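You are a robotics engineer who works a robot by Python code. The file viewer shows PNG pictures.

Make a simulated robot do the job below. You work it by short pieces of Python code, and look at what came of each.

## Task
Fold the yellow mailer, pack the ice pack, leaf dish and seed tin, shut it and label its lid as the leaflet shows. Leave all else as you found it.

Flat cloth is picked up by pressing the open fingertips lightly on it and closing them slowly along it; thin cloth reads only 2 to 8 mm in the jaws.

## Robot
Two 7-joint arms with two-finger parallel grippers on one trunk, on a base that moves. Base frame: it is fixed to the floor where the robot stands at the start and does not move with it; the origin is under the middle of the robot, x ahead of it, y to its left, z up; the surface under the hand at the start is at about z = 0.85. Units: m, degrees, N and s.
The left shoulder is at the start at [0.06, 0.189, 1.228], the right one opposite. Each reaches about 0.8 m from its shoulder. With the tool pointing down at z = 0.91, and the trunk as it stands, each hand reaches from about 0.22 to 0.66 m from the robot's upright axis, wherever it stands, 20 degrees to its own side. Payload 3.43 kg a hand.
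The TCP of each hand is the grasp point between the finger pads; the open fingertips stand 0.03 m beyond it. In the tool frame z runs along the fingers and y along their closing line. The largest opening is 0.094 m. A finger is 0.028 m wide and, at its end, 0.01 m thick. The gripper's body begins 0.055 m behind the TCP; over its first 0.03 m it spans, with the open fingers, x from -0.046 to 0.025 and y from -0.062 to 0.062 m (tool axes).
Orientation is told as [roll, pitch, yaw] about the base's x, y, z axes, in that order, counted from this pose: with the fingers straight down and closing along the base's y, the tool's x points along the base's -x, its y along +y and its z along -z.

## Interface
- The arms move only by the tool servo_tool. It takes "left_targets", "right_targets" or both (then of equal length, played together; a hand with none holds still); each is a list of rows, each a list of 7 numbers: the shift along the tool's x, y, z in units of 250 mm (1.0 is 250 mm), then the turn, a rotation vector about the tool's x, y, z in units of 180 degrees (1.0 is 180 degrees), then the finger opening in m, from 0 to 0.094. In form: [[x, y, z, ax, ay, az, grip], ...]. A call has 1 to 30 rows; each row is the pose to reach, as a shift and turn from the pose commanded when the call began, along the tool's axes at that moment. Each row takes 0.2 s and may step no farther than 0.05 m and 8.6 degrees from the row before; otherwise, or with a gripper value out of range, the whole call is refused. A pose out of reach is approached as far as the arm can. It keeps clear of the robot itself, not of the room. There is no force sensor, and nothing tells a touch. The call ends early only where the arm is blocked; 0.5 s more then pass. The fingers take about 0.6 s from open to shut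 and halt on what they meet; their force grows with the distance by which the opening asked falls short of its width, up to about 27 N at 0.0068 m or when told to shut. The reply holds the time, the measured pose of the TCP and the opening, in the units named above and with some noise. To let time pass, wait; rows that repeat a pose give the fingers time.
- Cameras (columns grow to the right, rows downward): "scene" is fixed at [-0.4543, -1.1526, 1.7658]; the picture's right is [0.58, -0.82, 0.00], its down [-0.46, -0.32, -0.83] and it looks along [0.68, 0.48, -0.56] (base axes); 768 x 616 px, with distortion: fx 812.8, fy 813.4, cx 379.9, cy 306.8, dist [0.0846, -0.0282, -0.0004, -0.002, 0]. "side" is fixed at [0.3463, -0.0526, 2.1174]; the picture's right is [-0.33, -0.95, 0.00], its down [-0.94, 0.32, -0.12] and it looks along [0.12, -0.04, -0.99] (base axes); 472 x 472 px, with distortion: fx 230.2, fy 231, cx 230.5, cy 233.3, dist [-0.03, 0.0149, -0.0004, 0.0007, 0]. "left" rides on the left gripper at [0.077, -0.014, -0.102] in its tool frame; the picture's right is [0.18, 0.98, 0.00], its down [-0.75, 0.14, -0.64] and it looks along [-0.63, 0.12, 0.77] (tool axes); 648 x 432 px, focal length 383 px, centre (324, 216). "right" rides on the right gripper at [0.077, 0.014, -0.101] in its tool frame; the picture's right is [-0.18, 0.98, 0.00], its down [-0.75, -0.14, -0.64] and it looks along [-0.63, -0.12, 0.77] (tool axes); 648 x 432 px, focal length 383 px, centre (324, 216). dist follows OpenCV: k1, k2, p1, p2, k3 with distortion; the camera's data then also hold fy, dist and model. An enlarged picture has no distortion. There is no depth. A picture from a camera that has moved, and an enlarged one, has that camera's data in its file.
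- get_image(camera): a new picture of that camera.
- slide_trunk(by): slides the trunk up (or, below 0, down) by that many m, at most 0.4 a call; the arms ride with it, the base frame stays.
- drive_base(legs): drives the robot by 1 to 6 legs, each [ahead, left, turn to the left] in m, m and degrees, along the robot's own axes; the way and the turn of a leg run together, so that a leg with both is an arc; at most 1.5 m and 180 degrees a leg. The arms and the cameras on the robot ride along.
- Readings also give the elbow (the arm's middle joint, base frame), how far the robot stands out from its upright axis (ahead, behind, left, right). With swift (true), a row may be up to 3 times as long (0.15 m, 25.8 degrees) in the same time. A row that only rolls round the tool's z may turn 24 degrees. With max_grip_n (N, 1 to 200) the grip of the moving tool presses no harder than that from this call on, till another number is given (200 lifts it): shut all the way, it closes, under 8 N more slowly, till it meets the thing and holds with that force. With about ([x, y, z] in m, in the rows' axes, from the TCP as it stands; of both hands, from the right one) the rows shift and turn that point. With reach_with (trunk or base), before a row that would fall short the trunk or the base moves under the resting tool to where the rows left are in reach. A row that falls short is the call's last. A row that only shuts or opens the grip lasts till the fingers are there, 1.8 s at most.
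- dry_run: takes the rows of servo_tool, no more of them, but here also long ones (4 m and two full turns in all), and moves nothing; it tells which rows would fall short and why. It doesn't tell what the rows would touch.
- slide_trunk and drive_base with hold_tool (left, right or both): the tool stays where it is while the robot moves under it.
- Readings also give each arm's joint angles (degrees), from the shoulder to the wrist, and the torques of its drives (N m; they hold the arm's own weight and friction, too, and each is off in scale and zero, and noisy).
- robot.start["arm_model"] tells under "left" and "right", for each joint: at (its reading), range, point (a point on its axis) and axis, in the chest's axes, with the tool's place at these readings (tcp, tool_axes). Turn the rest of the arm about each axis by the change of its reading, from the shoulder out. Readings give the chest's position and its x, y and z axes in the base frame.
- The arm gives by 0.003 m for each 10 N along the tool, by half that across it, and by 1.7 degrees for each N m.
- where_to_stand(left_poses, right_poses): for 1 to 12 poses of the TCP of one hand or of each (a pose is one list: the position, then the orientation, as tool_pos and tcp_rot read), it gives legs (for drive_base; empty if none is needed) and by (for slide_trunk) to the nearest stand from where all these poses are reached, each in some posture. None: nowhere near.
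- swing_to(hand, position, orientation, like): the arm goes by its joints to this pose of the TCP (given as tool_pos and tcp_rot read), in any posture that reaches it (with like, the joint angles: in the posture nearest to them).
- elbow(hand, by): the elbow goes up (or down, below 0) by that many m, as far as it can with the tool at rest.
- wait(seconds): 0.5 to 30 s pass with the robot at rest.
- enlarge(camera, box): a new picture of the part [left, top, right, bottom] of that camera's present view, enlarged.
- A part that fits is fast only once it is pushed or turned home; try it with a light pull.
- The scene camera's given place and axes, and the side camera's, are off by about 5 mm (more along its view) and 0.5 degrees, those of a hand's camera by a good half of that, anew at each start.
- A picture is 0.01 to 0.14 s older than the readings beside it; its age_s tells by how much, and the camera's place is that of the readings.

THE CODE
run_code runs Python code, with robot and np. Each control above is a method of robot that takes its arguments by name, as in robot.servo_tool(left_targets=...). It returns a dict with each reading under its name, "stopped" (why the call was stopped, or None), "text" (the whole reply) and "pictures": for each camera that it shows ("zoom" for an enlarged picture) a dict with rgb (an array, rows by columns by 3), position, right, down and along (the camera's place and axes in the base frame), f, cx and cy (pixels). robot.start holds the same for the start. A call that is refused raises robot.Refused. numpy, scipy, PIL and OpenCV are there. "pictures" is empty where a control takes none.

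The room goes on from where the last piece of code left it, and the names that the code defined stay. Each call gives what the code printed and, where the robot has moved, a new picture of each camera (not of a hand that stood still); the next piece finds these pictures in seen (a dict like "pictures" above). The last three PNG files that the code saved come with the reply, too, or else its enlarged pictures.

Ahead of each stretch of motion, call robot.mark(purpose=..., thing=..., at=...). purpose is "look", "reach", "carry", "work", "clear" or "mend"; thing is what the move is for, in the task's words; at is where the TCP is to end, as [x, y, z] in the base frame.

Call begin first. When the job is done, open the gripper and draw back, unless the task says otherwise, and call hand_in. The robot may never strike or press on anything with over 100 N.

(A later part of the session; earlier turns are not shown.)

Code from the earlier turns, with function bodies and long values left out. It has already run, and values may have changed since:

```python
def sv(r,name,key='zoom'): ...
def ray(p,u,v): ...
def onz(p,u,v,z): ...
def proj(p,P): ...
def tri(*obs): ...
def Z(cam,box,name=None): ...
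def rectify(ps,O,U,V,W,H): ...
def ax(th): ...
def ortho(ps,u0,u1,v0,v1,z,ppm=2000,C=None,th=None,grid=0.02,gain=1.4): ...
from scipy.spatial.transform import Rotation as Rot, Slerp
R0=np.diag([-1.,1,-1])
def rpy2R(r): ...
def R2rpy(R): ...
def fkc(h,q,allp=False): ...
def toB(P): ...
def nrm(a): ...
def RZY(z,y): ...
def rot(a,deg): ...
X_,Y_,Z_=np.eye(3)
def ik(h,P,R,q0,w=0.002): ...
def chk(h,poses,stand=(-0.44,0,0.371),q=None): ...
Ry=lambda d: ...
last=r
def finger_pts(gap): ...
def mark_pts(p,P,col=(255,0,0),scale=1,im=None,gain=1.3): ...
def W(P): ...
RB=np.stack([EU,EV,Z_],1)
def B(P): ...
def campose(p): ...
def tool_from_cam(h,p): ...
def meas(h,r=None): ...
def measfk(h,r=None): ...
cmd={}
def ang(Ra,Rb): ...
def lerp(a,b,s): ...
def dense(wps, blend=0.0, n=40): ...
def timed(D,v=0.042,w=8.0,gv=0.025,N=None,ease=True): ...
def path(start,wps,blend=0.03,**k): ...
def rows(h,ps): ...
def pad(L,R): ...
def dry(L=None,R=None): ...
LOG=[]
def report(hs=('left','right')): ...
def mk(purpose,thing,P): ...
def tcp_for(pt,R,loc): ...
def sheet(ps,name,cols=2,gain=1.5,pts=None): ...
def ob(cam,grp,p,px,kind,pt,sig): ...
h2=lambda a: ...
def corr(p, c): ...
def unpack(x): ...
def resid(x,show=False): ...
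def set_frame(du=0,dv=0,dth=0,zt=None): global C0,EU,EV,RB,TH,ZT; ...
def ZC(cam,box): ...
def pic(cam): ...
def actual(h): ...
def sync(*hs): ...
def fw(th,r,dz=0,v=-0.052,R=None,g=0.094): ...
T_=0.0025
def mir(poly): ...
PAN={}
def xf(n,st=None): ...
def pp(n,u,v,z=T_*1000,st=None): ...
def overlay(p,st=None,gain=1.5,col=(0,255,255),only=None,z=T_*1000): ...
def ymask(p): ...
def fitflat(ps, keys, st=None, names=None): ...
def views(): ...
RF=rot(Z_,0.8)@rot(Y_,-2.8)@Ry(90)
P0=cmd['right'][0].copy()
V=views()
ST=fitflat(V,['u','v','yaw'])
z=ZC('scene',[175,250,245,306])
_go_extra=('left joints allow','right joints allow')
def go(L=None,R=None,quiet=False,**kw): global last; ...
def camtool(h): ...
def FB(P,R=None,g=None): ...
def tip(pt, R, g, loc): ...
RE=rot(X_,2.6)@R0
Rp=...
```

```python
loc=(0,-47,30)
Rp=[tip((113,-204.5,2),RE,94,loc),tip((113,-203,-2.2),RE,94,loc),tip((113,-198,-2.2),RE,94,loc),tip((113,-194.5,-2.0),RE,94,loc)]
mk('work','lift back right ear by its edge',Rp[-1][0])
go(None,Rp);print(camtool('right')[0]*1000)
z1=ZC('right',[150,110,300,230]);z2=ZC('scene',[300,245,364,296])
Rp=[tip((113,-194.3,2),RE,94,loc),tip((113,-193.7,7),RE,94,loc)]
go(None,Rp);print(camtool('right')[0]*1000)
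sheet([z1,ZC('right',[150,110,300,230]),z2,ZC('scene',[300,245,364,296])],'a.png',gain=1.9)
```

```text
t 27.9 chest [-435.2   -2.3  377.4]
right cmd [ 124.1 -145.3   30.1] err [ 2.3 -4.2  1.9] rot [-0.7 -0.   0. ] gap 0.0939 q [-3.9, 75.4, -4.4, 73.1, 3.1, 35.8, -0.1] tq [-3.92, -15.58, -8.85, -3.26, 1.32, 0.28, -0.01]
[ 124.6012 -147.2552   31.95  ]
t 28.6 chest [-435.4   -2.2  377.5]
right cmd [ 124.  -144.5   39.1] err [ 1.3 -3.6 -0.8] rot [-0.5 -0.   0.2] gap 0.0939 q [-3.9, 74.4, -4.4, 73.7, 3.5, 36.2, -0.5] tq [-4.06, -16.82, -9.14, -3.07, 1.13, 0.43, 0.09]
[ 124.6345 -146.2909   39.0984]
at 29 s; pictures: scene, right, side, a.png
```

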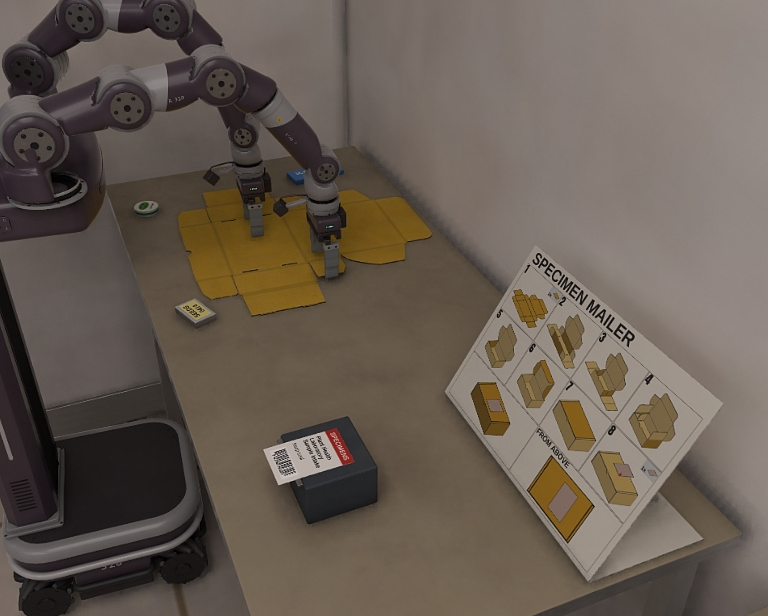

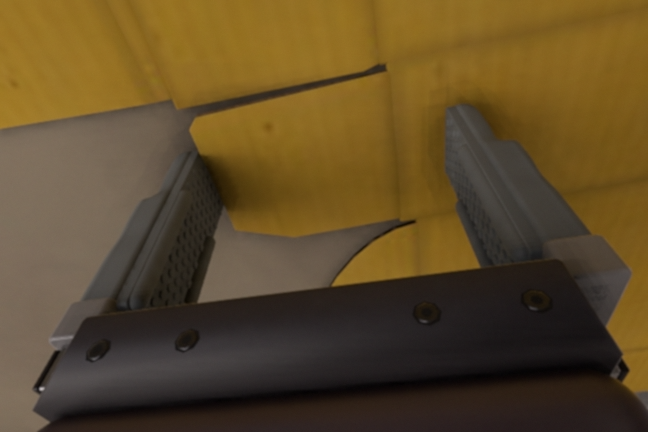

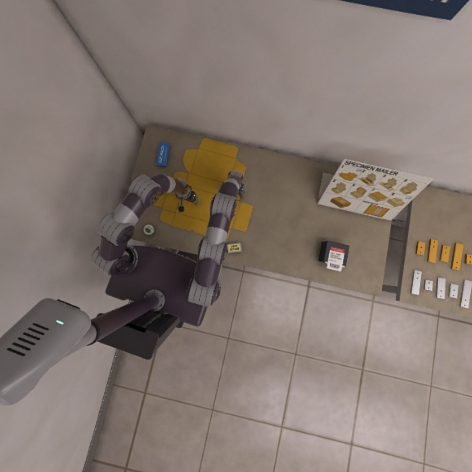

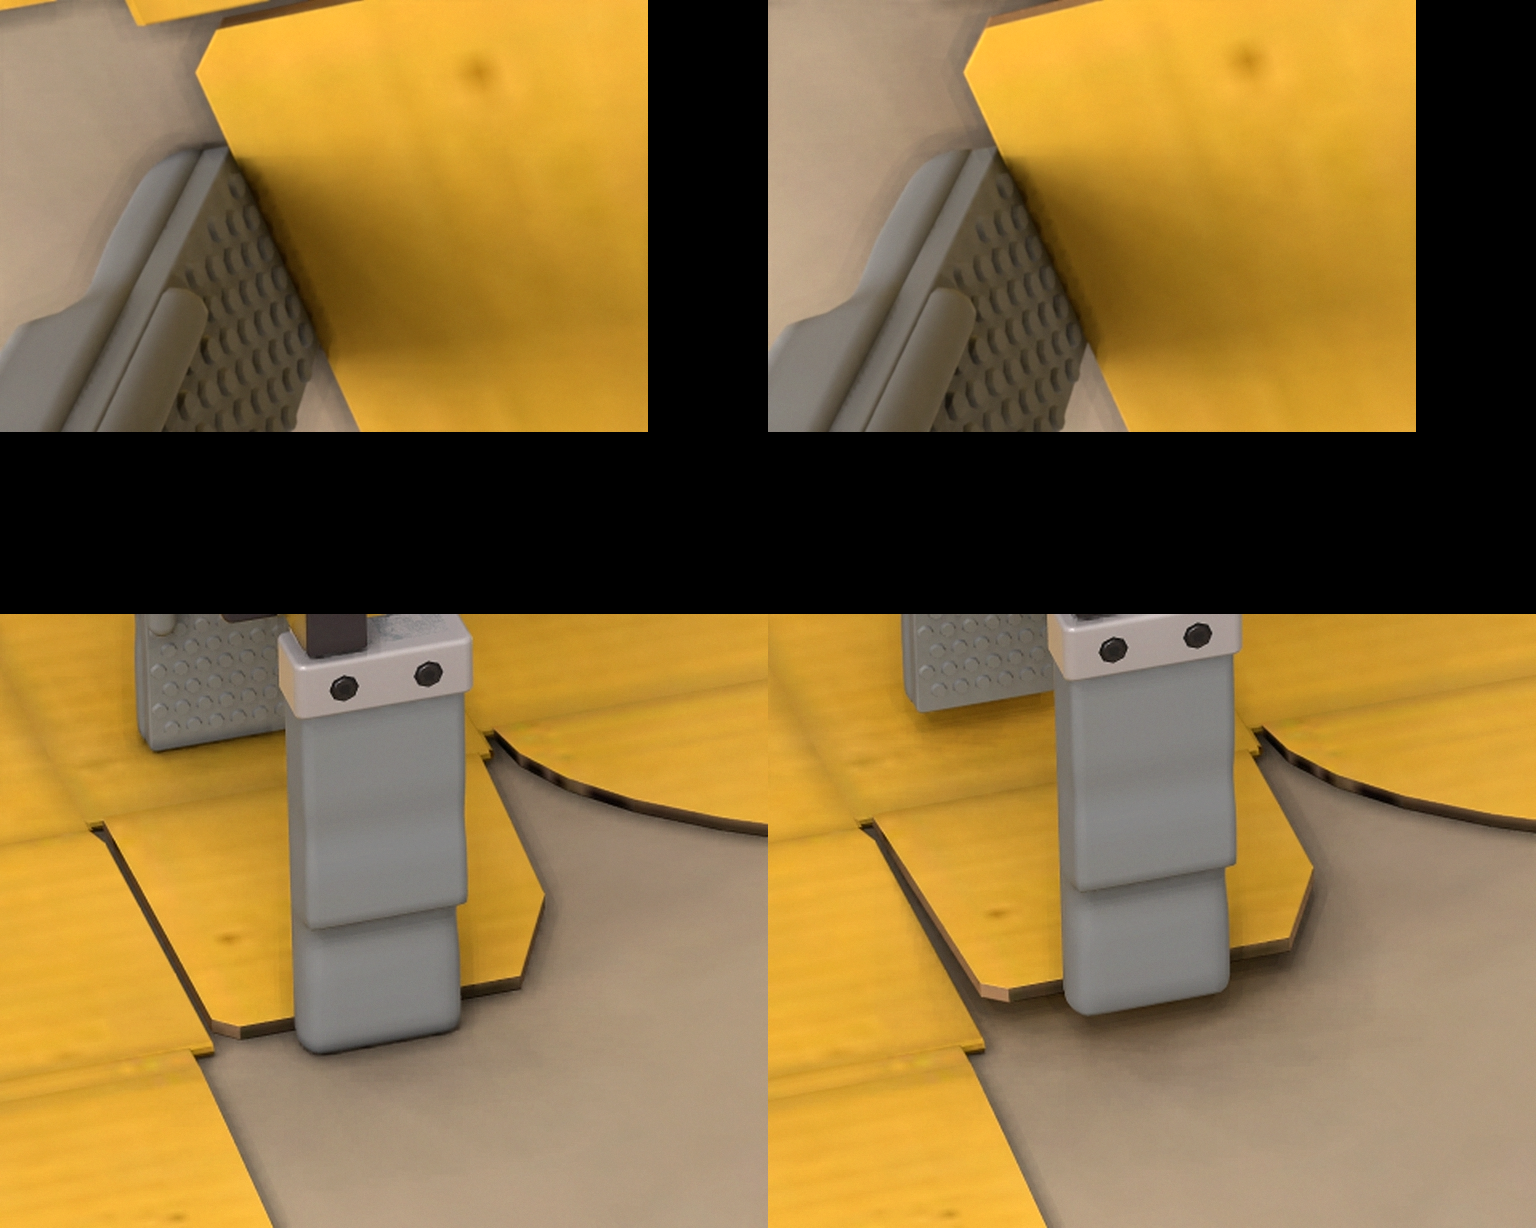

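```python
def earp(t,r=72.2): return tip((113,-122-r*np.cos(np.radians(t)),r*np.sin(np.radians(t))),RE,94,loc)
Rp=[earp(t) for t in (9,14,20,25)]
mk('work','lift back right ear by its edge',Rp[-1][0])
go(None,Rp);print(camtool('right')[0]*1000)
sheet([ZC('right',[150,110,300,230]),ZC('scene',[295,235,375,299])],'a.png',gain=1.9)
```

```text
t 29.8 chest [-435.6   -2.   377.5]
right cmd [ 123.8 -138.2   62.6] err [ 1.3 -1.8  0.5] rot [-0.6 -0.   0.1] gap 0.0939 q [-4.7, 71.0, -4.6, 75.8, 3.1, 37.6, 0.7] tq [-4.26, -16.16, -8.86, -3.15, 1.12, 0.26, 0.21]
[ 125.0949 -139.7181   62.8017]
at 30 s; pictures: scene, right, side, a.png
```

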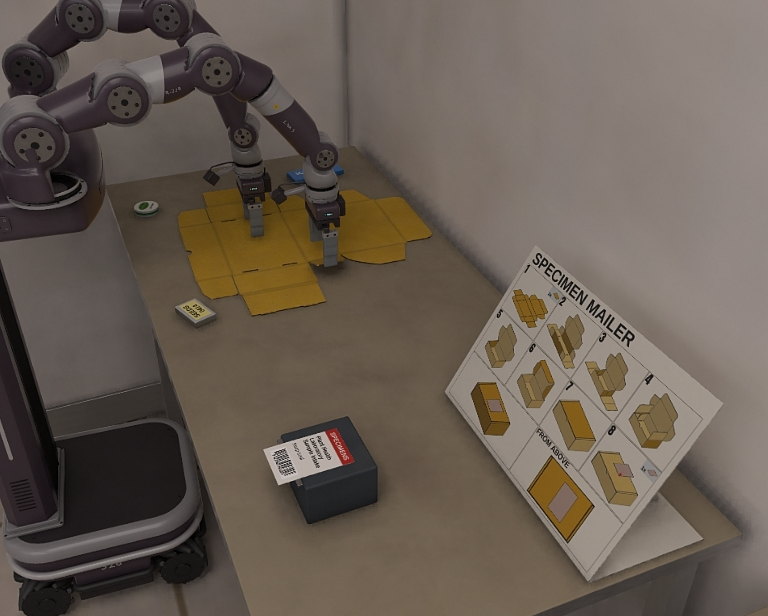

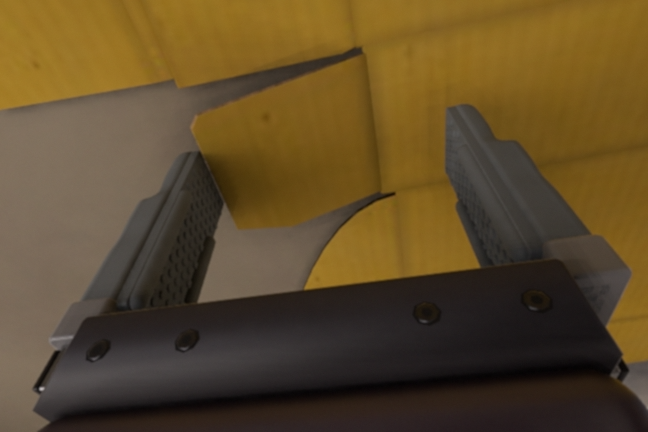

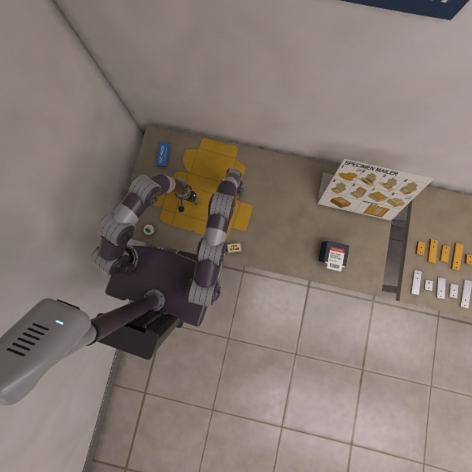

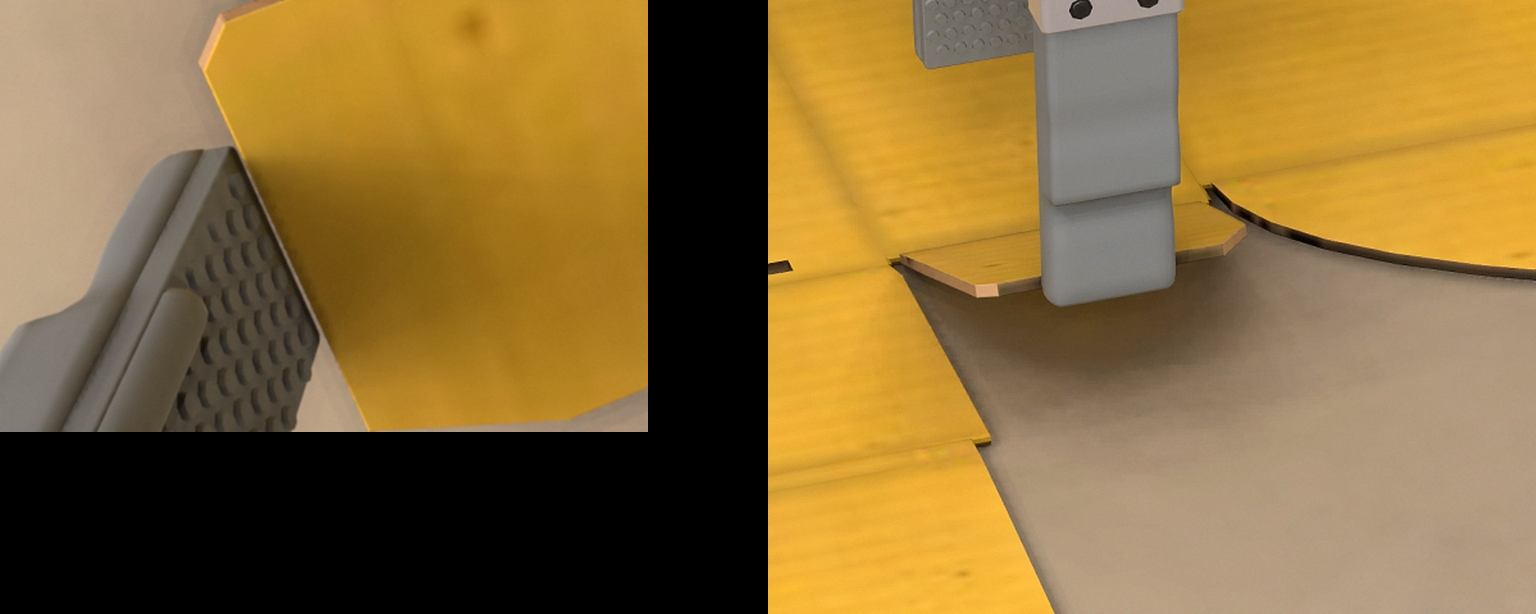

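```python
Rp=[earp(t) for t in (31,40,50,58,60)]
mk('work','lift back right ear by its edge',Rp[-1][0])
go(None,Rp);print(camtool('right')[0]*1000)
z1=ZC('scene',[295,225,375,289]);z0=ZC('right',[150,110,300,230])
Rp=[tip((113,-165,66),RE,94,loc),tip((113,-178,68),RE,94,loc)]
mk('reach','yellow mailer (back right ear, to pinch)',Rp[-1][0])
go(None,Rp)
sheet([z0,z1,ZC('scene',[295,225,375,289])],'a.png',gain=1.9)
V=[ZC('scene',[270,215,390,311]),pic('right')]
best=None
for a0 in (10,25,40,55):
    ST['eKR']=a0; s2=fitflat(V,['eKR'],names=['eKR'])
```

```text
t 31.0 chest [-436.7   -1.7  378.3]
right cmd [ 123.  -108.9   94.6] err [ 3.4 -0.8  2.8] rot [-1.  -0.1  0.1] gap 0.0939 q [-8.3, 66.9, -5.3, 77.5, 2.3, 40.6, 4.9] tq [-2.7, -12.68, -7.16, -2.17, 1.14, 0.1, 0.07]
[ 123.37   -109.1043   98.2413]
t 31.8 chest [-435.3   -1.2  377.5]
right cmd [ 123.6 -128.8  100.1] err [-2.2 -0.8 -0.5] rot [0.1 0.1 0. ] gap 0.0932 q [-5.7, 65.7, -4.7, 79.0, 4.1, 39.9, 1.1] tq [0.87, -17.98, -10.07, -3.66, -0.15, 0.11, 0.07]
fit {'eKR': 26.1} inliers 43 of 102
fit {'eKR': 26.1} inliers 43 of 102
fit {'eKR': 26.1} inliers 43 of 102
fit {'eKR': 26.1} inliers 43 of 102
at 32 s; pictures: scene, right, side, a.png
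```

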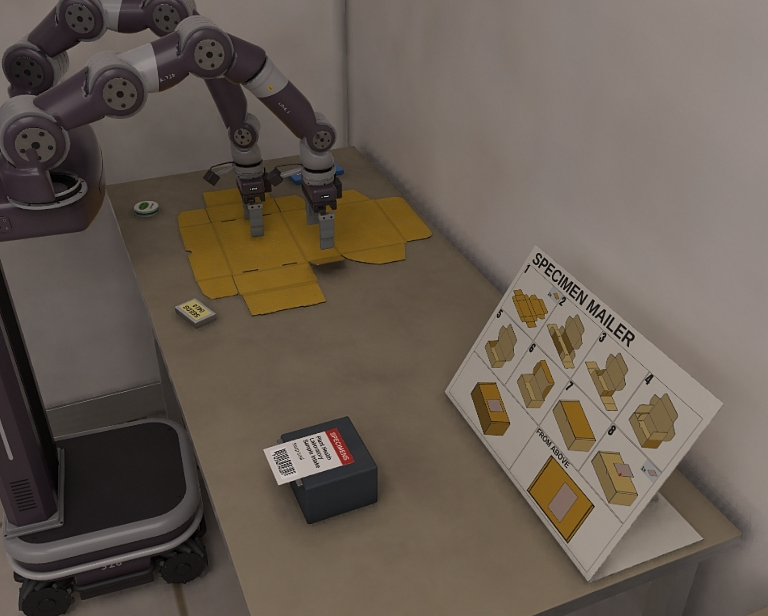

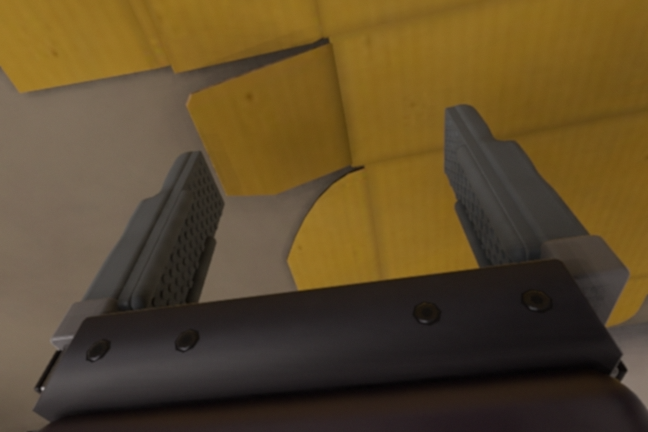

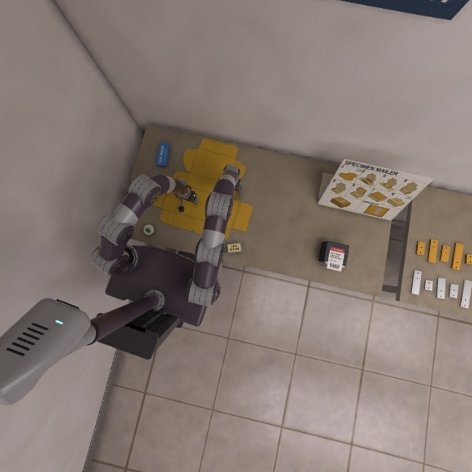

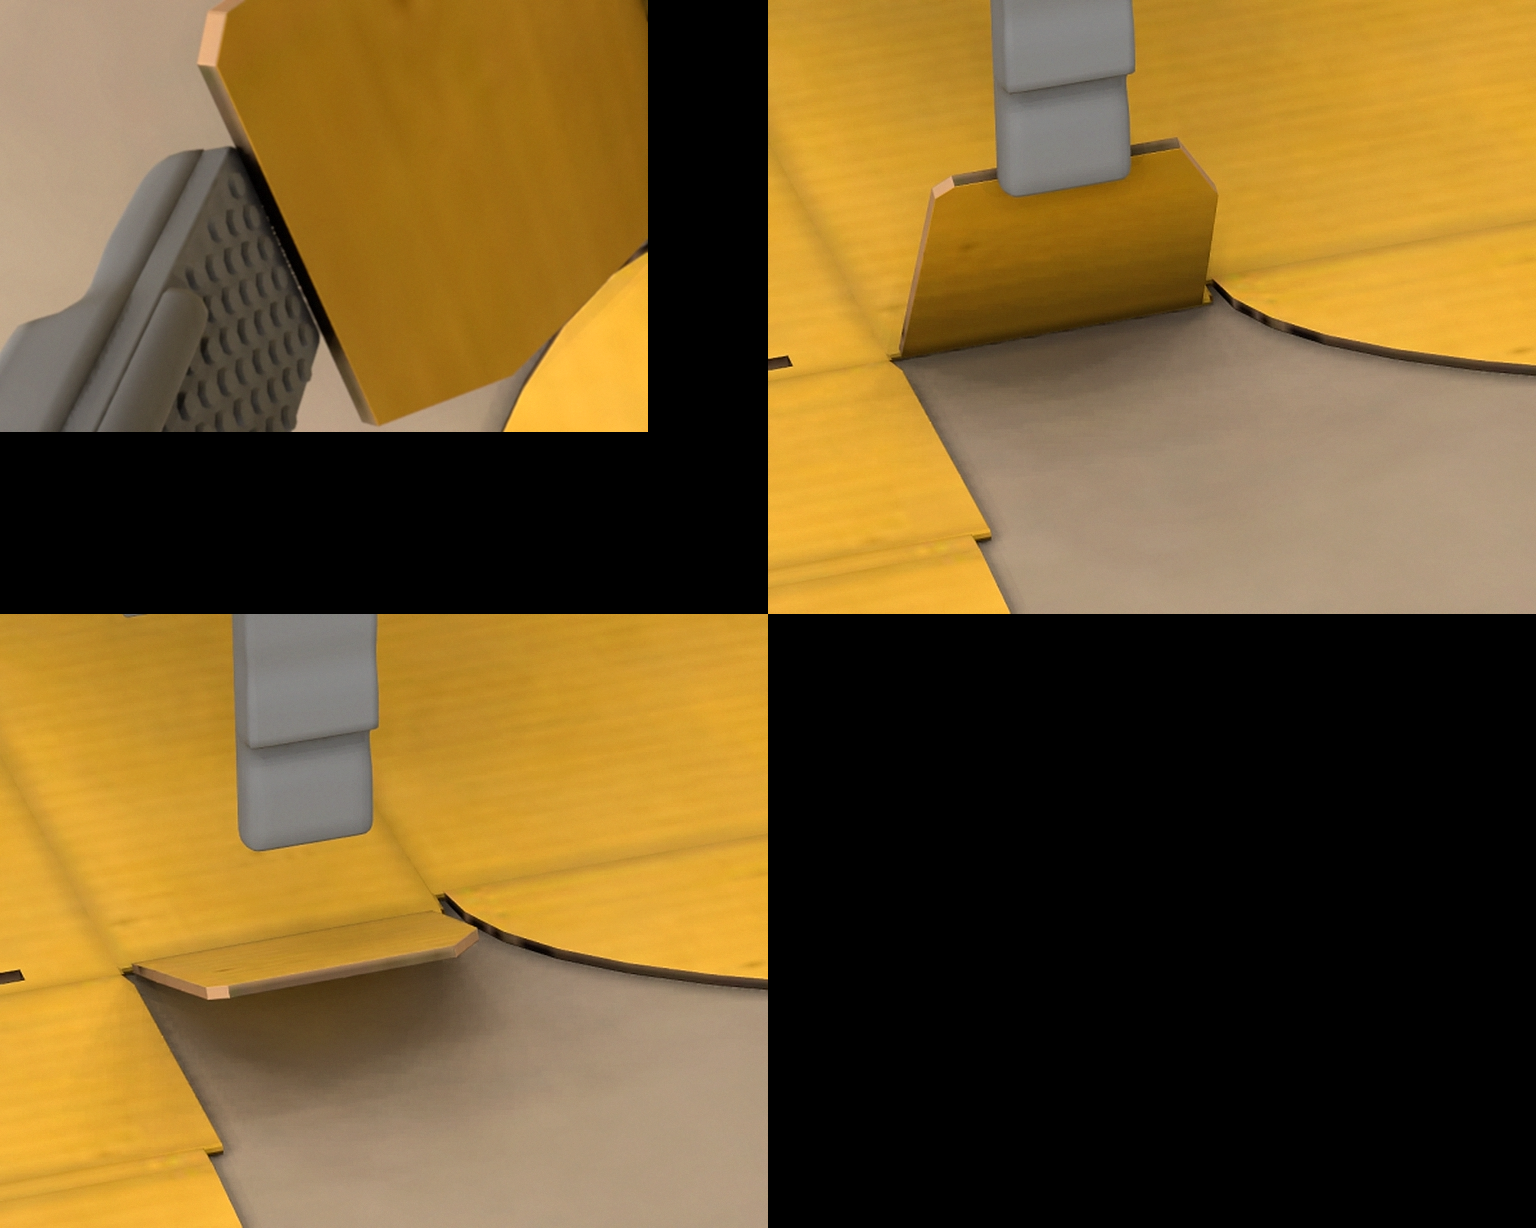

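```python
V=views();ST['eKR']=26.1;ST=fitflat(V,['u','v','yaw'])
def boxpts(x0,x1,y0,y1,z0,z1,s=6):
    g=[np.linspace(a,b,max(2,int(abs(b-a)/s)+1)) for a,b in ((x0,x1),(y0,y1),(z0,z1))]
    P=np.stack(np.meshgrid(*g,indexing='ij'),-1);m=np.zeros(P.shape[:3],bool);m[[0,-1]]=1;m[:,[0,-1]]=1;m[:,:,[0,-1]]=1
    return P[m]
def cyl(r,z0,z1):
    return np.array([(r*np.cos(a),r*np.sin(a),z) for a in np.linspace(0,6.28,36) for z in np.arange(z0,z1,7)])
_fix={h:{'body':np.vstack([boxpts(-25,25,-49,49,-72,-55),boxpts(-46,25,-50,50,-105,-70)]),'wrist':np.vstack([cyl(38,-150,-105),cyl(48,-245,-150)]),'cam':np.vstack([boxpts(62,97,s*14-16,s*14+16,-124,-88),boxpts(35,70,-8,8+0,-130,-108)])} for h,s in (('left',-1),('right',1))}
def toolpts(h,g):
    g=g*500;d=dict(_fix[h])
    for n,s in (('f+',1),('f-',-1)):
        P=np.vstack([boxpts(-14,14,g,g+10,5,30,4),boxpts(-14,14,g,g+15,-42,5),boxpts(-15,15,g,g+17,-70,-42)]);d[n]=P*[1,s,1]
    return {k:v/1000 for k,v in d.items()}
def panel_dist(n,P,st=None):
    R,t=xf(n,st);Q=(P-t)@R*1000;poly=np.array(PAN[n][3],float);a=poly;b=np.roll(poly,-1,0);ab=b-a
    s=np.clip(((Q[:,None,:2]-a)*ab).sum(-1)/(ab*ab).sum(-1),0,1);d2=np.linalg.norm(Q[:,None,:2]-a-s[...,None]*ab,axis=-1).min(1)
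    x=Q[:,0:1];y=Q[:,1:2];ins=((((a[:,1]>y)!=(b[:,1]>y))&(x<(b[:,0]-a[:,0])*(y-a[:,1])/(b[:,1]-a[:,1]+1e-12)+a[:,0])).sum(1)%2)==1
    d2[ins]=0;return np.hypot(d2,np.maximum(0,np.abs(Q[:,2]-T_*500)-T_*500))
def clear(h,pose,st=None,thr=10,skip=()):
    P,R,g=pose;out=[]
    for k,Q in toolpts(h,g).items():
        Q=P+Q@R.T
        if Q[:,2].min()*1000<thr and 'table' not in skip: out.append('%s/table %.0f'%(k,Q[:,2].min()*1000))
        for n in PAN:
            if n in skip or (k,n) in skip: continue
            Rn,t=xf(n,st)
            if np.abs(((Q-t)@Rn)[:,2]).min()*1000>thr+3: continue
            d=panel_dist(n,Q,st).min()
            if d<thr: out.append('%s/%s %.0f'%(k,n,d))
    return out
from scipy.spatial import cKDTree
def hands_gap(a,b):
    A=a[0]+np.vstack(list(toolpts('left',a[2]).values()))@a[1].T;Bq=b[0]+np.vstack(list(toolpts('right',b[2]).values()))@b[1].T
    return cKDTree(A).query(Bq)[0].min()*1000
def stand(): return B(last['chest position'])
def ikq(h,pose,q=None,dz=0):
    A=RB.T@np.array(last['chest axes']).T
    return ik(h,A.T@(pose[0]-stand()-[0,0,dz]),A.T@pose[1],np.array(last[h+'_joint angles']) if q is None else q)
def S(**k): s=dict(ST);s.update(k);return s
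def fork(th,ph,be,a,d,g,dph=0):
    st=S(K=th,eKR=ph);Rn,t=xf('eKR',st);P=pp('eKR',80.3+a,-122-d,1.25,st)
    z=Rn@np.array([-np.sin(np.radians(be)),np.cos(np.radians(be)),0]);R=RZY(z,Rn[:,2])
    R=rot(Rn[:,0],dph)@R
    return (P-R[:,2]*0.03,R,g/1000),st
plan=[(0,56,-5,54,20),(15,56,2,54,20),(30,54,10,53,22),(45,48,20,52,26),(60,40,30,50,32),(75,27,42,46,41),(88,10,50,43,48),(97,1,52,42,50),(110,-2,52,42,50),(125,-2,52,42,50)]
q=None
for k in plan:
    ps_,st=fork(*k,4);q,e=ikq('right',ps_,q);print(k,np.round(q),round(e,1),clear('right',ps_,st,skip=[('f+','eKR'),('f-','eKR')]))
def lhold(u,v,p,press,g=80,h='left'):
    sh=stand()+np.array([0.058,0.189 if h=='left' else -0.189,0]);az=np.degrees(np.arctan2(v/1000-sh[1],u/1000-sh[0]))
    R=rot(Z_,az)@rot(Y_,-p)@R0
    return (np.array([u,v,2.5-press+14*abs(np.sin(np.radians(p)))])/1000-R[:,2]*0.03,R,g/1000)
Lh=lhold(-8,-15,42,0);print(ikq('left',Lh),clear('left',Lh,S(K=127),thr=25),hands_gap(Lh,fork(*plan[0],4)[0]),hands_gap(Lh,fork(*plan[-1],4)[0]))
```

```text
fit {'u': 6.7, 'v': 2.2, 'yaw': 2.2} inliers 993 of 2720
(0, 56, -5, 54, 20) [  8.  80.  -2.  65.  48.  49. -44.] 0.0 []
(15, 56, 2, 54, 20) [  8.  72.   3.  74.  59.  43. -64.] 0.0 []
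(30, 54, 10, 53, 22) [ 10.  66.   8.  79.  69.  41. -85.] 0.0 []
(45, 48, 20, 52, 26) [  12.   64.   11.   81.   72.   45. -100.] 0.0 []
(60, 40, 30, 50, 32) [  14.   62.   13.   81.   71.   48. -115.] 0.0 []
(75, 27, 42, 46, 41) [  16.   63.   13.   79.   62.   50. -127.] 0.0 []
(88, 10, 50, 43, 48) [  16.   65.   12.   75.   54.   51. -140.] 0.0 []
(97, 1, 52, 42, 50) [  16.   63.   14.   75.   55.   49. -154.] 0.0 []
(110, -2, 52, 42, 50) [  17.   44.   53.   55.   64.   48. -171.] 0.0 []
(125, -2, 52, 42, 50) [  19.   35.   94.   10.   64.   53. -171.] 18.8 []
(array([-28.8877,  40.5922,  51.1282,  94.8545,  -0.1343, -48.5706,   0.0683]), np.float64(0.0001491290837008475)) ['body/lid 7', 'wrist/lid 23', 'wrist/tuck 23', 'f+/table 3', 'f+/floor 0', 'f-/table 3', 'f-/floor 0', 'f-/F 23'] 157.92423864255906 122.99505757572628
at 32 s; pictures: 150_zoom.png, 151_zoom.png, 152_zoom.png
```

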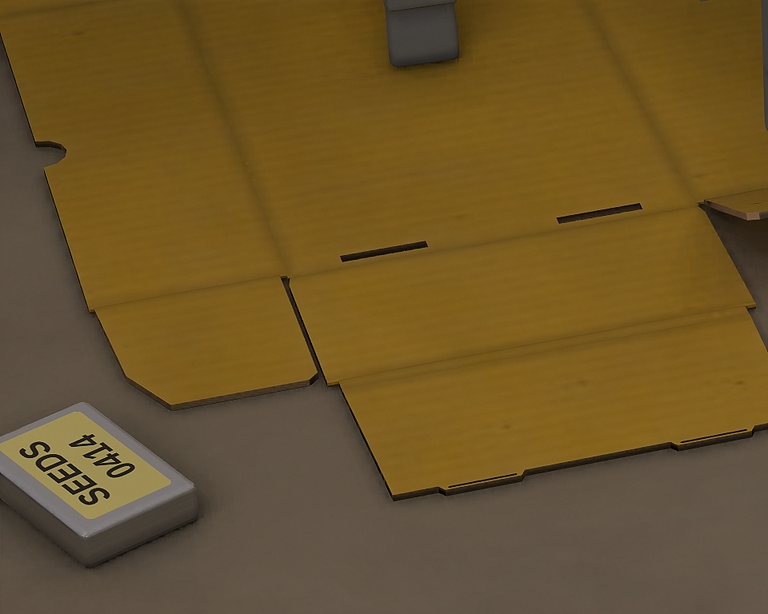

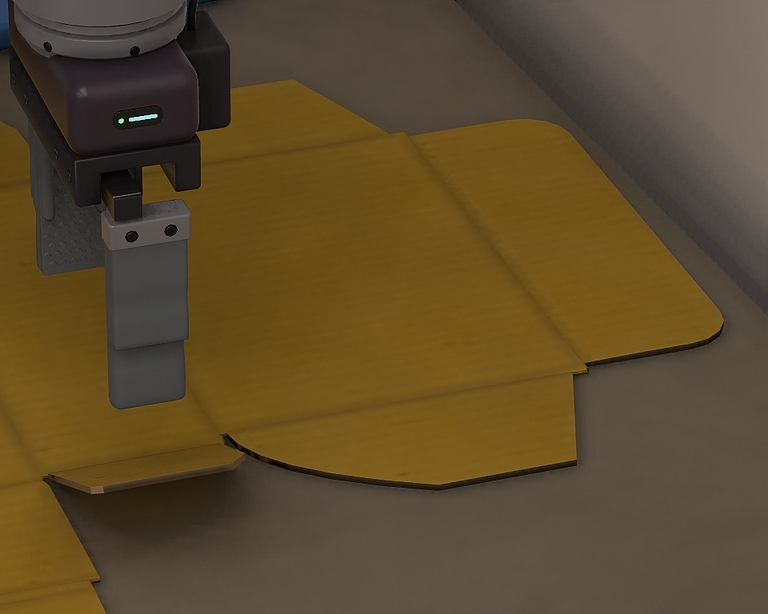

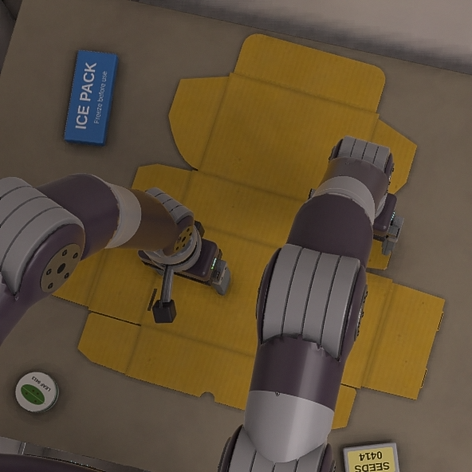

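```python
plan=[(0,56,0,52,24),(15,56,5,52,24),(30,52,12,51,24),(45,45,20,49,25),(60,35,29,46,27),(75,22,37,42,30),(88,8,42,39,33),(97,0,42,39,33),(110,-2,42,39,33),(125,-2,42,39,33)]
q=np.array([8,80,-2,65,-132,-49,136.])
for k in plan:
    ps_,st=fork(*k,4);q,e=ikq('right',ps_,q);print(k,np.round(q),round(e,1),clear('right',ps_,st,skip=[('f+','eKR'),('f-','eKR')]))
RK=xf('floor')[0].T@fork(*plan[0],4)[0][1]
pre=tip((132,-203,62),RK,50,(0,-25,30))
q1,e=ikq('right',pre,np.array([8,80,-2,65,-132,-49,136.]));print(q1,e)
def sweep(h,q1,st=None):
    q0=np.array(last[h+'_joint angles']);A=RB.T@np.array(last['chest axes']).T
    for s in np.linspace(0,1,7):
        P,R=fkc(h,q0+(q1-q0)*s);P=A@P+stand();R=A@R;print(np.round(P*1000),np.round(R[:,2],2),clear(h,(P,R,cmd[h][2]),st,thr=20))
sweep('right',q1)
Lh=lhold(-18,-15,42,7);print(clear('left',Lh,S(K=127),thr=25))
Lp=path('left',[((0.008,0.065,0.048),lhold(8,65,4,0)[1],0.08),lhold(-2,35,18,-16),lhold(-18,-15,42,-10),Lh],blend=0.008)
q=None
for p in Lp: q,e=ikq('left',p,q);print(np.round(p[0]*1000),np.round(q),round(e,1))
```

```text
(0, 56, 0, 52, 24) [   8.   84.   -5.   58. -139.  -57.  143.] 0.0 []
(15, 56, 5, 52, 24) [   8.   73.    2.   72. -127.  -46.  122.] 0.0 []
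(30, 52, 12, 51, 24) [  10.   68.    7.   77. -116.  -44.   99.] 0.0 []
(45, 45, 20, 49, 25) [  13.   66.   10.   78. -110.  -48.   80.] 0.0 []
(60, 35, 29, 46, 27) [  15.   67.   11.   76. -113.  -53.   65.] 0.0 []
(75, 22, 37, 42, 30) [  16.   69.   11.   73. -118.  -57.   50.] 0.0 []
(88, 8, 42, 39, 33) [  17.   71.   11.   70. -123.  -59.   36.] 0.0 []
(97, 0, 42, 39, 33) [  17.   71.   12.   69. -122.  -60.   23.] 0.0 []
(110, -2, 42, 39, 33) [  18.   65.   19.   74. -111.  -55.    0.] 0.0 []
(125, -2, 42, 39, 33) [ 21.  61.  29.  77. -96. -56. -28.] 0.0 []
[  12.6361   77.9365   -6.2332   60.7959 -142.607   -62.847   143.3313] 6.075776743422025e-05
[ 121. -129.  100.] [-0.    0.05 -1.  ] []
[ 201. -189.  108.] [ 0.34 -0.12 -0.93] []
[ 266. -207.  134.] [ 0.62 -0.07 -0.78] []
[ 296. -190.  153.] [ 0.74  0.14 -0.66] []
[ 282. -164.  151.] [ 0.65  0.41 -0.64] []
[ 226. -158.  128.] [ 0.37  0.58 -0.73] []
[ 146. -192.  101.] [-0.02  0.56 -0.83] []
['body/lid 19', 'f+/table -5', 'f+/floor 0', 'f-/table -5', 'f-/floor 0', 'f-/F 12']
[10. 70. 33.] [-17.  49.  28.  85.  -0.  17.  13.] 0.0
[ 9. 67. 41.] [-18.  47.  28.  87.  -0.  15.   6.] 0.0
[ 5. 61. 48.] [-18.  44.  30.  90.   1.  10.  -0.] 0.0
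[-4. 48. 50.] [-21.  42.  30.  97.  -5.  -2.   5.] 0.0
[-13.  35.  51.] [-23.  40.  34. 100.  -1. -14.   1.] 0.0
[-20.  22.  49.] [-25.  39.  38. 102.  -1. -26.   1.] 0.0
[-27.   9.  47.] [-27.  40.  42. 102.  -1. -38.   1.] 0.0
[-35.  -4.  42.] [-29.  42.  46. 101.  -0. -50.   0.] 0.0
[-35.  -5.  27.] [-30.  45.  47.  99.  -0. -52.   0.] 0.0
at 32 s; pictures: none, as the robot has not moved
```

```python
def swing(h,pose,like=None):
    global last
    k={} if like is None else {'like':[float(x) for x in like]}
    last=robot.swing_to(hand=h,position=[float(x) for x in W(pose[0])],orientation=[float(x) for x in R2rpy(RB@pose[1])],**k);LOG.append(last)
    cmd[h]=(pose[0],pose[1],cmd[h][2]);print('t',last['t'],last['stopped']);report([h])
mk('reach','yellow mailer (back right ear)',pre[0])
swing('right',pre,q1)
Rp=path('right',[tip((132,-200,22),RK,50,(0,-25,30))],N=len(Lp))
if dry(Lp,Rp):
    mk('reach','yellow mailer (hold floor, take back right ear)',Rp[-1][0])
    go(Lp,Rp)
    V=views();ST=fitflat(V,['u','v','yaw']);print(camtool('right')[0]*1000)
    overlay(pic('right')).save('a.png');overlay(ZC('scene',[220,190,380,318])).save('b.png')
```

```text
t 35.2 None
right cmd [ 146.1 -191.7  100.9] err [-0.1 -0.9  0.9] rot [ 0.1 -0.2  0. ] gap 0.0932 q [12.8, 79.5, -10.7, 64.3, -142.2, -62.3, 142.6] tq [0.04, -18.03, -10.34, -4.03, 0.2, -0.42, 0.07]
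dry 9 rows: every row is in reach
EXTRA ['stopped in row 9 (left hand): the arm was blocked; the commanded pose is now the measured one']
STOPPED stopped in row 9 (left hand): the arm was blocked; the commanded pose is now the measured one
left cmd [-35.5  -5.1  27.2] err [ 7.2 -0.1  7.8] rot [0.  0.1 0.3] gap 0.0799 q [-29.0, 14.7, 93.9, 61.8, -0.3, -32.3, 0.1] tq [-0.29, -11.14, -7.71, -2.62, -0.12, -0.8, -0.14]
right cmd [ 146.  -188.7   60.9] err [ 1.9 -1.   1. ] rot [0.1 0.3 0.3] gap 0.0503 q [12.4, 86.9, -11.9, 58.9, -142.1, -61.9, 142.5] tq [0.2, -18.99, -10.11, -3.39, 0.32, -0.31, 0.06]
Traceback (most recent call last):
  File "code30", line 12, in <module>
    go(Lp,Rp)
    ~~^^^^^^^
  File "code24", line 16, in go
    print('STOPPED',last['stopped']);report();raise RuntimeError('stopped')
                                              ^^^^^^^^^^^^^^^^^^^^^^^^^^^^^
RuntimeError: stopped
at 38 s; pictures: scene, right, left, side
```

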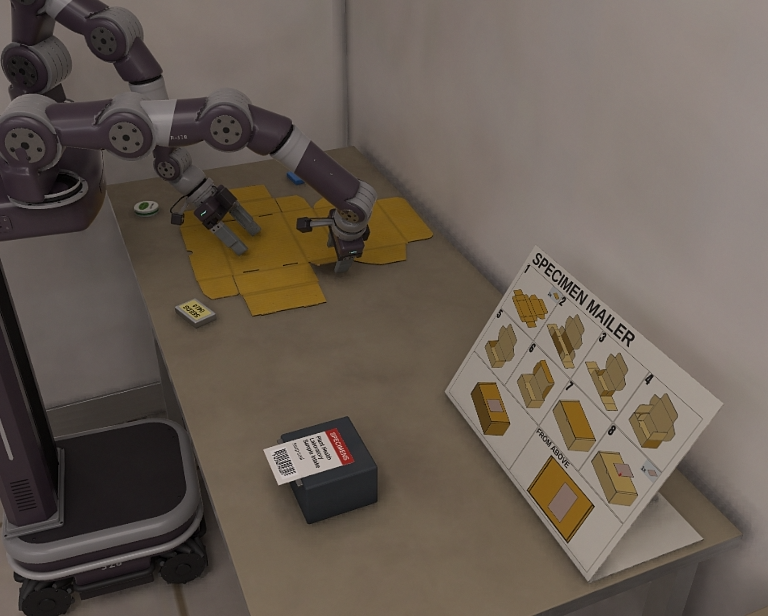

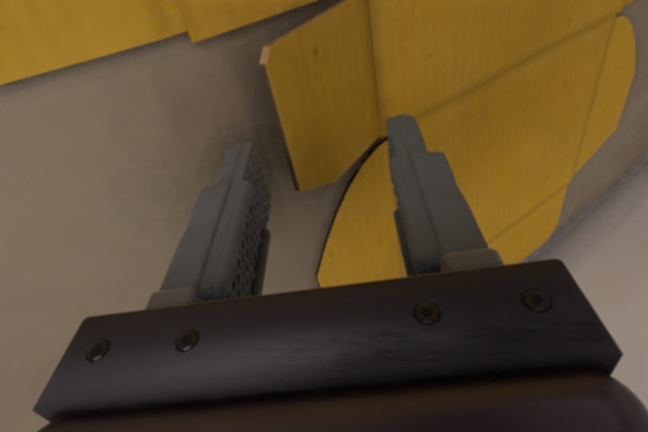

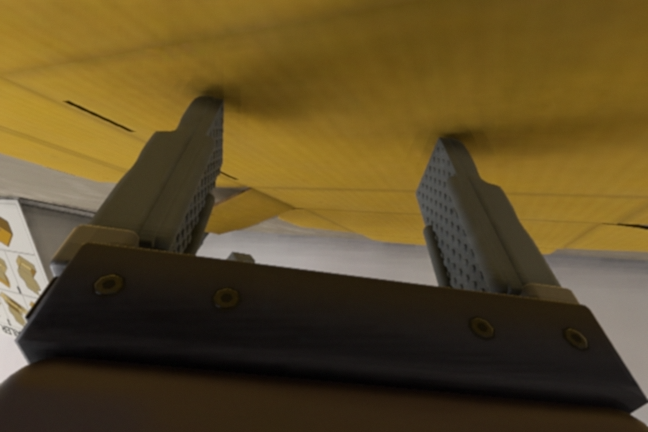

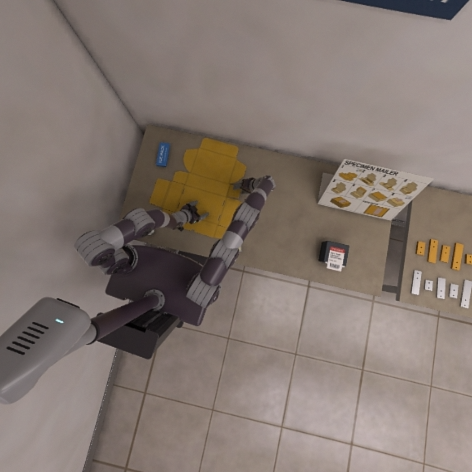

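```python
def resync(h):
    Pc,Rc=camtool(h);Pm,Rm=meas(h);Pf,Rf=measfk(h)
    cmd[h]=((Pc+Pm+Pf)/3,Rot.from_matrix([Rc,Rm,Rf]).mean().as_matrix(),cmd[h][2])
resync('left');print(cmd['left'][0]*1000);sync('right')
V=views();ST=fitflat(V,['u','v','yaw'])
P,R,g=cmd['left'];Lp=[(P+[0,0,-0.003],R,g),(P+[0,0,-0.0055],R,g)]
RK=xf('floor')[0].T@fork(*plan[0],4)[0][1]
Rp=path('right',[tip((132,-192,19),RK,50,(0,-25,30)),tip((132,-165,17),RK,36,(0,-18,30)),fork(0,56,0,52,27,22)[0],fork(*plan[0],4)[0]],blend=0.008,v=0.018,gv=0.012)
for p in Rp: print(np.round(p[0]*1000),round(p[2]*1000),clear('right',p,thr=5))
mk('reach','yellow mailer (take back right ear between the fingers)',Rp[-1][0])
go(Lp,Rp)
ST['eKR']=56
overlay(ZC('right',[160,20,460,220])).save('a.png');overlay(ZC('scene',[290,215,390,295])).save('b.png')
```

```text
[-29.1406  -4.5098  34.6685]
sync right [ 1.6 -0.4  0.6]
fit {'u': 8.6, 'v': 1.0, 'yaw': 1.9} inliers 894 of 2720
[ 147. -181.   58.] 48 []
[ 146. -166.   53.] 39 ['f-/eKR 0']
[ 146. -155.   50.] 29 ['f-/eKR 0']
[ 146. -149.   48.] 18 ['f-/eKR 0']
[ 146. -147.   47.] 8 ['f-/eKR 0']
[ 146. -147.   46.] 4 ['f-/eKR 0']
EXTRA ['stopped in row 4 (left hand): the arm was blocked; the commanded pose is now the measured one']
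STOPPED stopped in row 4 (left hand): the arm was blocked; the commanded pose is now the measured one
left cmd [-29.1  -4.5  29.2] err [0.2 2.2 5.6] rot [0.  0.1 0. ] gap 0.0799 q [-28.9, 17.3, 91.1, 63.6, -0.3, -34.0, 0.0] tq [-0.81, -9.43, -6.36, -2.66, -0.29, -0.32, -0.23]
right cmd [ 145.8 -146.8   46. ] err [  3.5 -18.5   7.3] rot [-0.3 -0.1  0.2] gap 0.0183 q [9.8, 87.1, -10.9, 59.4, -140.5, -58.7, 142.9] tq [0.52, -18.66, -9.7, -3.8, 0.38, -0.3, 0.08]
Traceback (most recent call last):
  File "code31", line 12, in <module>
    go(Lp,Rp)
    ~~^^^^^^^
  File "code24", line 16, in go
    print('STOPPED',last['stopped']);report();raise RuntimeError('stopped')
                                              ^^^^^^^^^^^^^^^^^^^^^^^^^^^^^
RuntimeError: stopped
at 39 s; pictures: scene, right, side, 160_zoom.png, 161_zoom.png, 162_zoom.png
```

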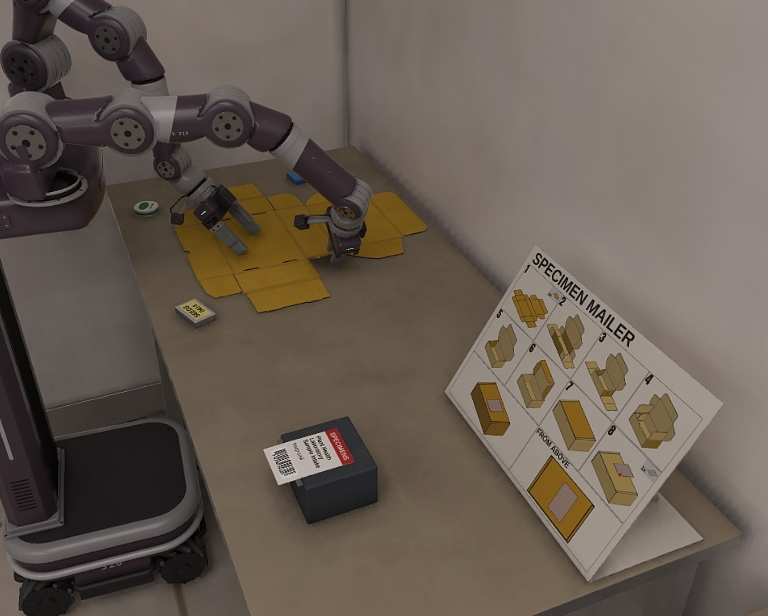

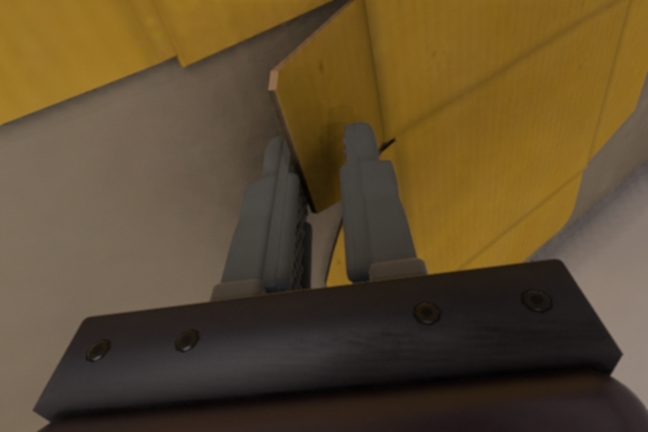

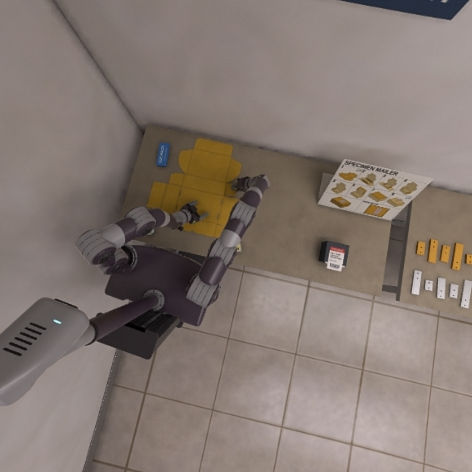

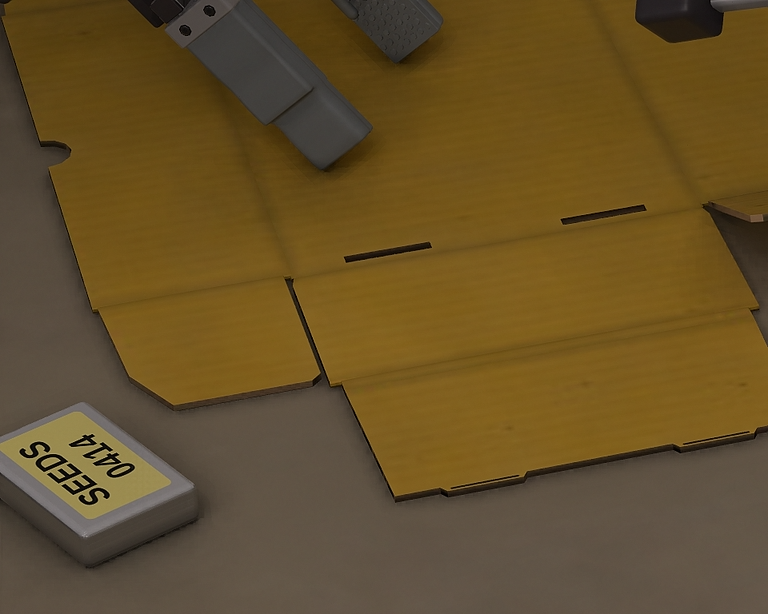

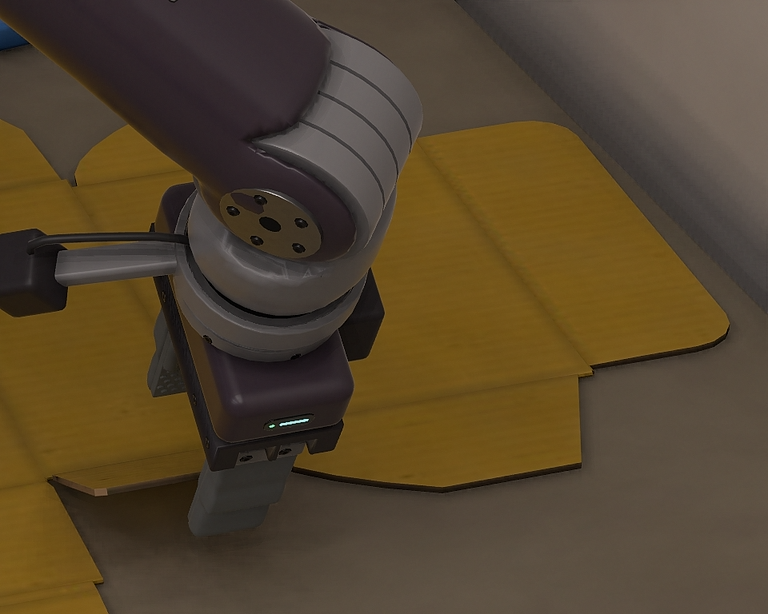

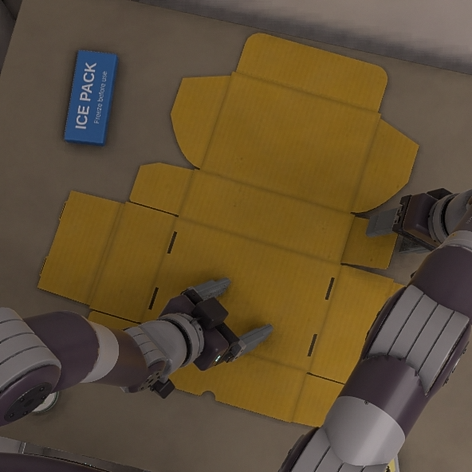

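```python
resync('left');resync('right');cmd['right']=(cmd['right'][0],cmd['right'][1],0.018)
print(cmd['left'][0]*1000,cmd['right'][0]*1000)
V=views();ST['yaw']=5;ST['eKR']=35;ST=fitflat(V,['u','v','yaw'])
pr=ZC('right',[160,0,460,220])
ST=fitflat([pr,V[1]],['eKR'],names=['eKR'])
overlay(pr).save('a.png');overlay(V[3]).resize((800,800)).save('b.png');overlay(ZC('scene',[290,215,390,295])).save('c.png')
```

```text
[-30.2653  -2.5959  35.6661] [ 148.7026 -164.8333   54.0786]
fit {'u': 3.0, 'v': 11.5, 'yaw': 5.5} inliers 867 of 2720
fit {'eKR': 30.4} inliers 38 of 102
at 39 s; pictures: a.png, b.png, c.png
```

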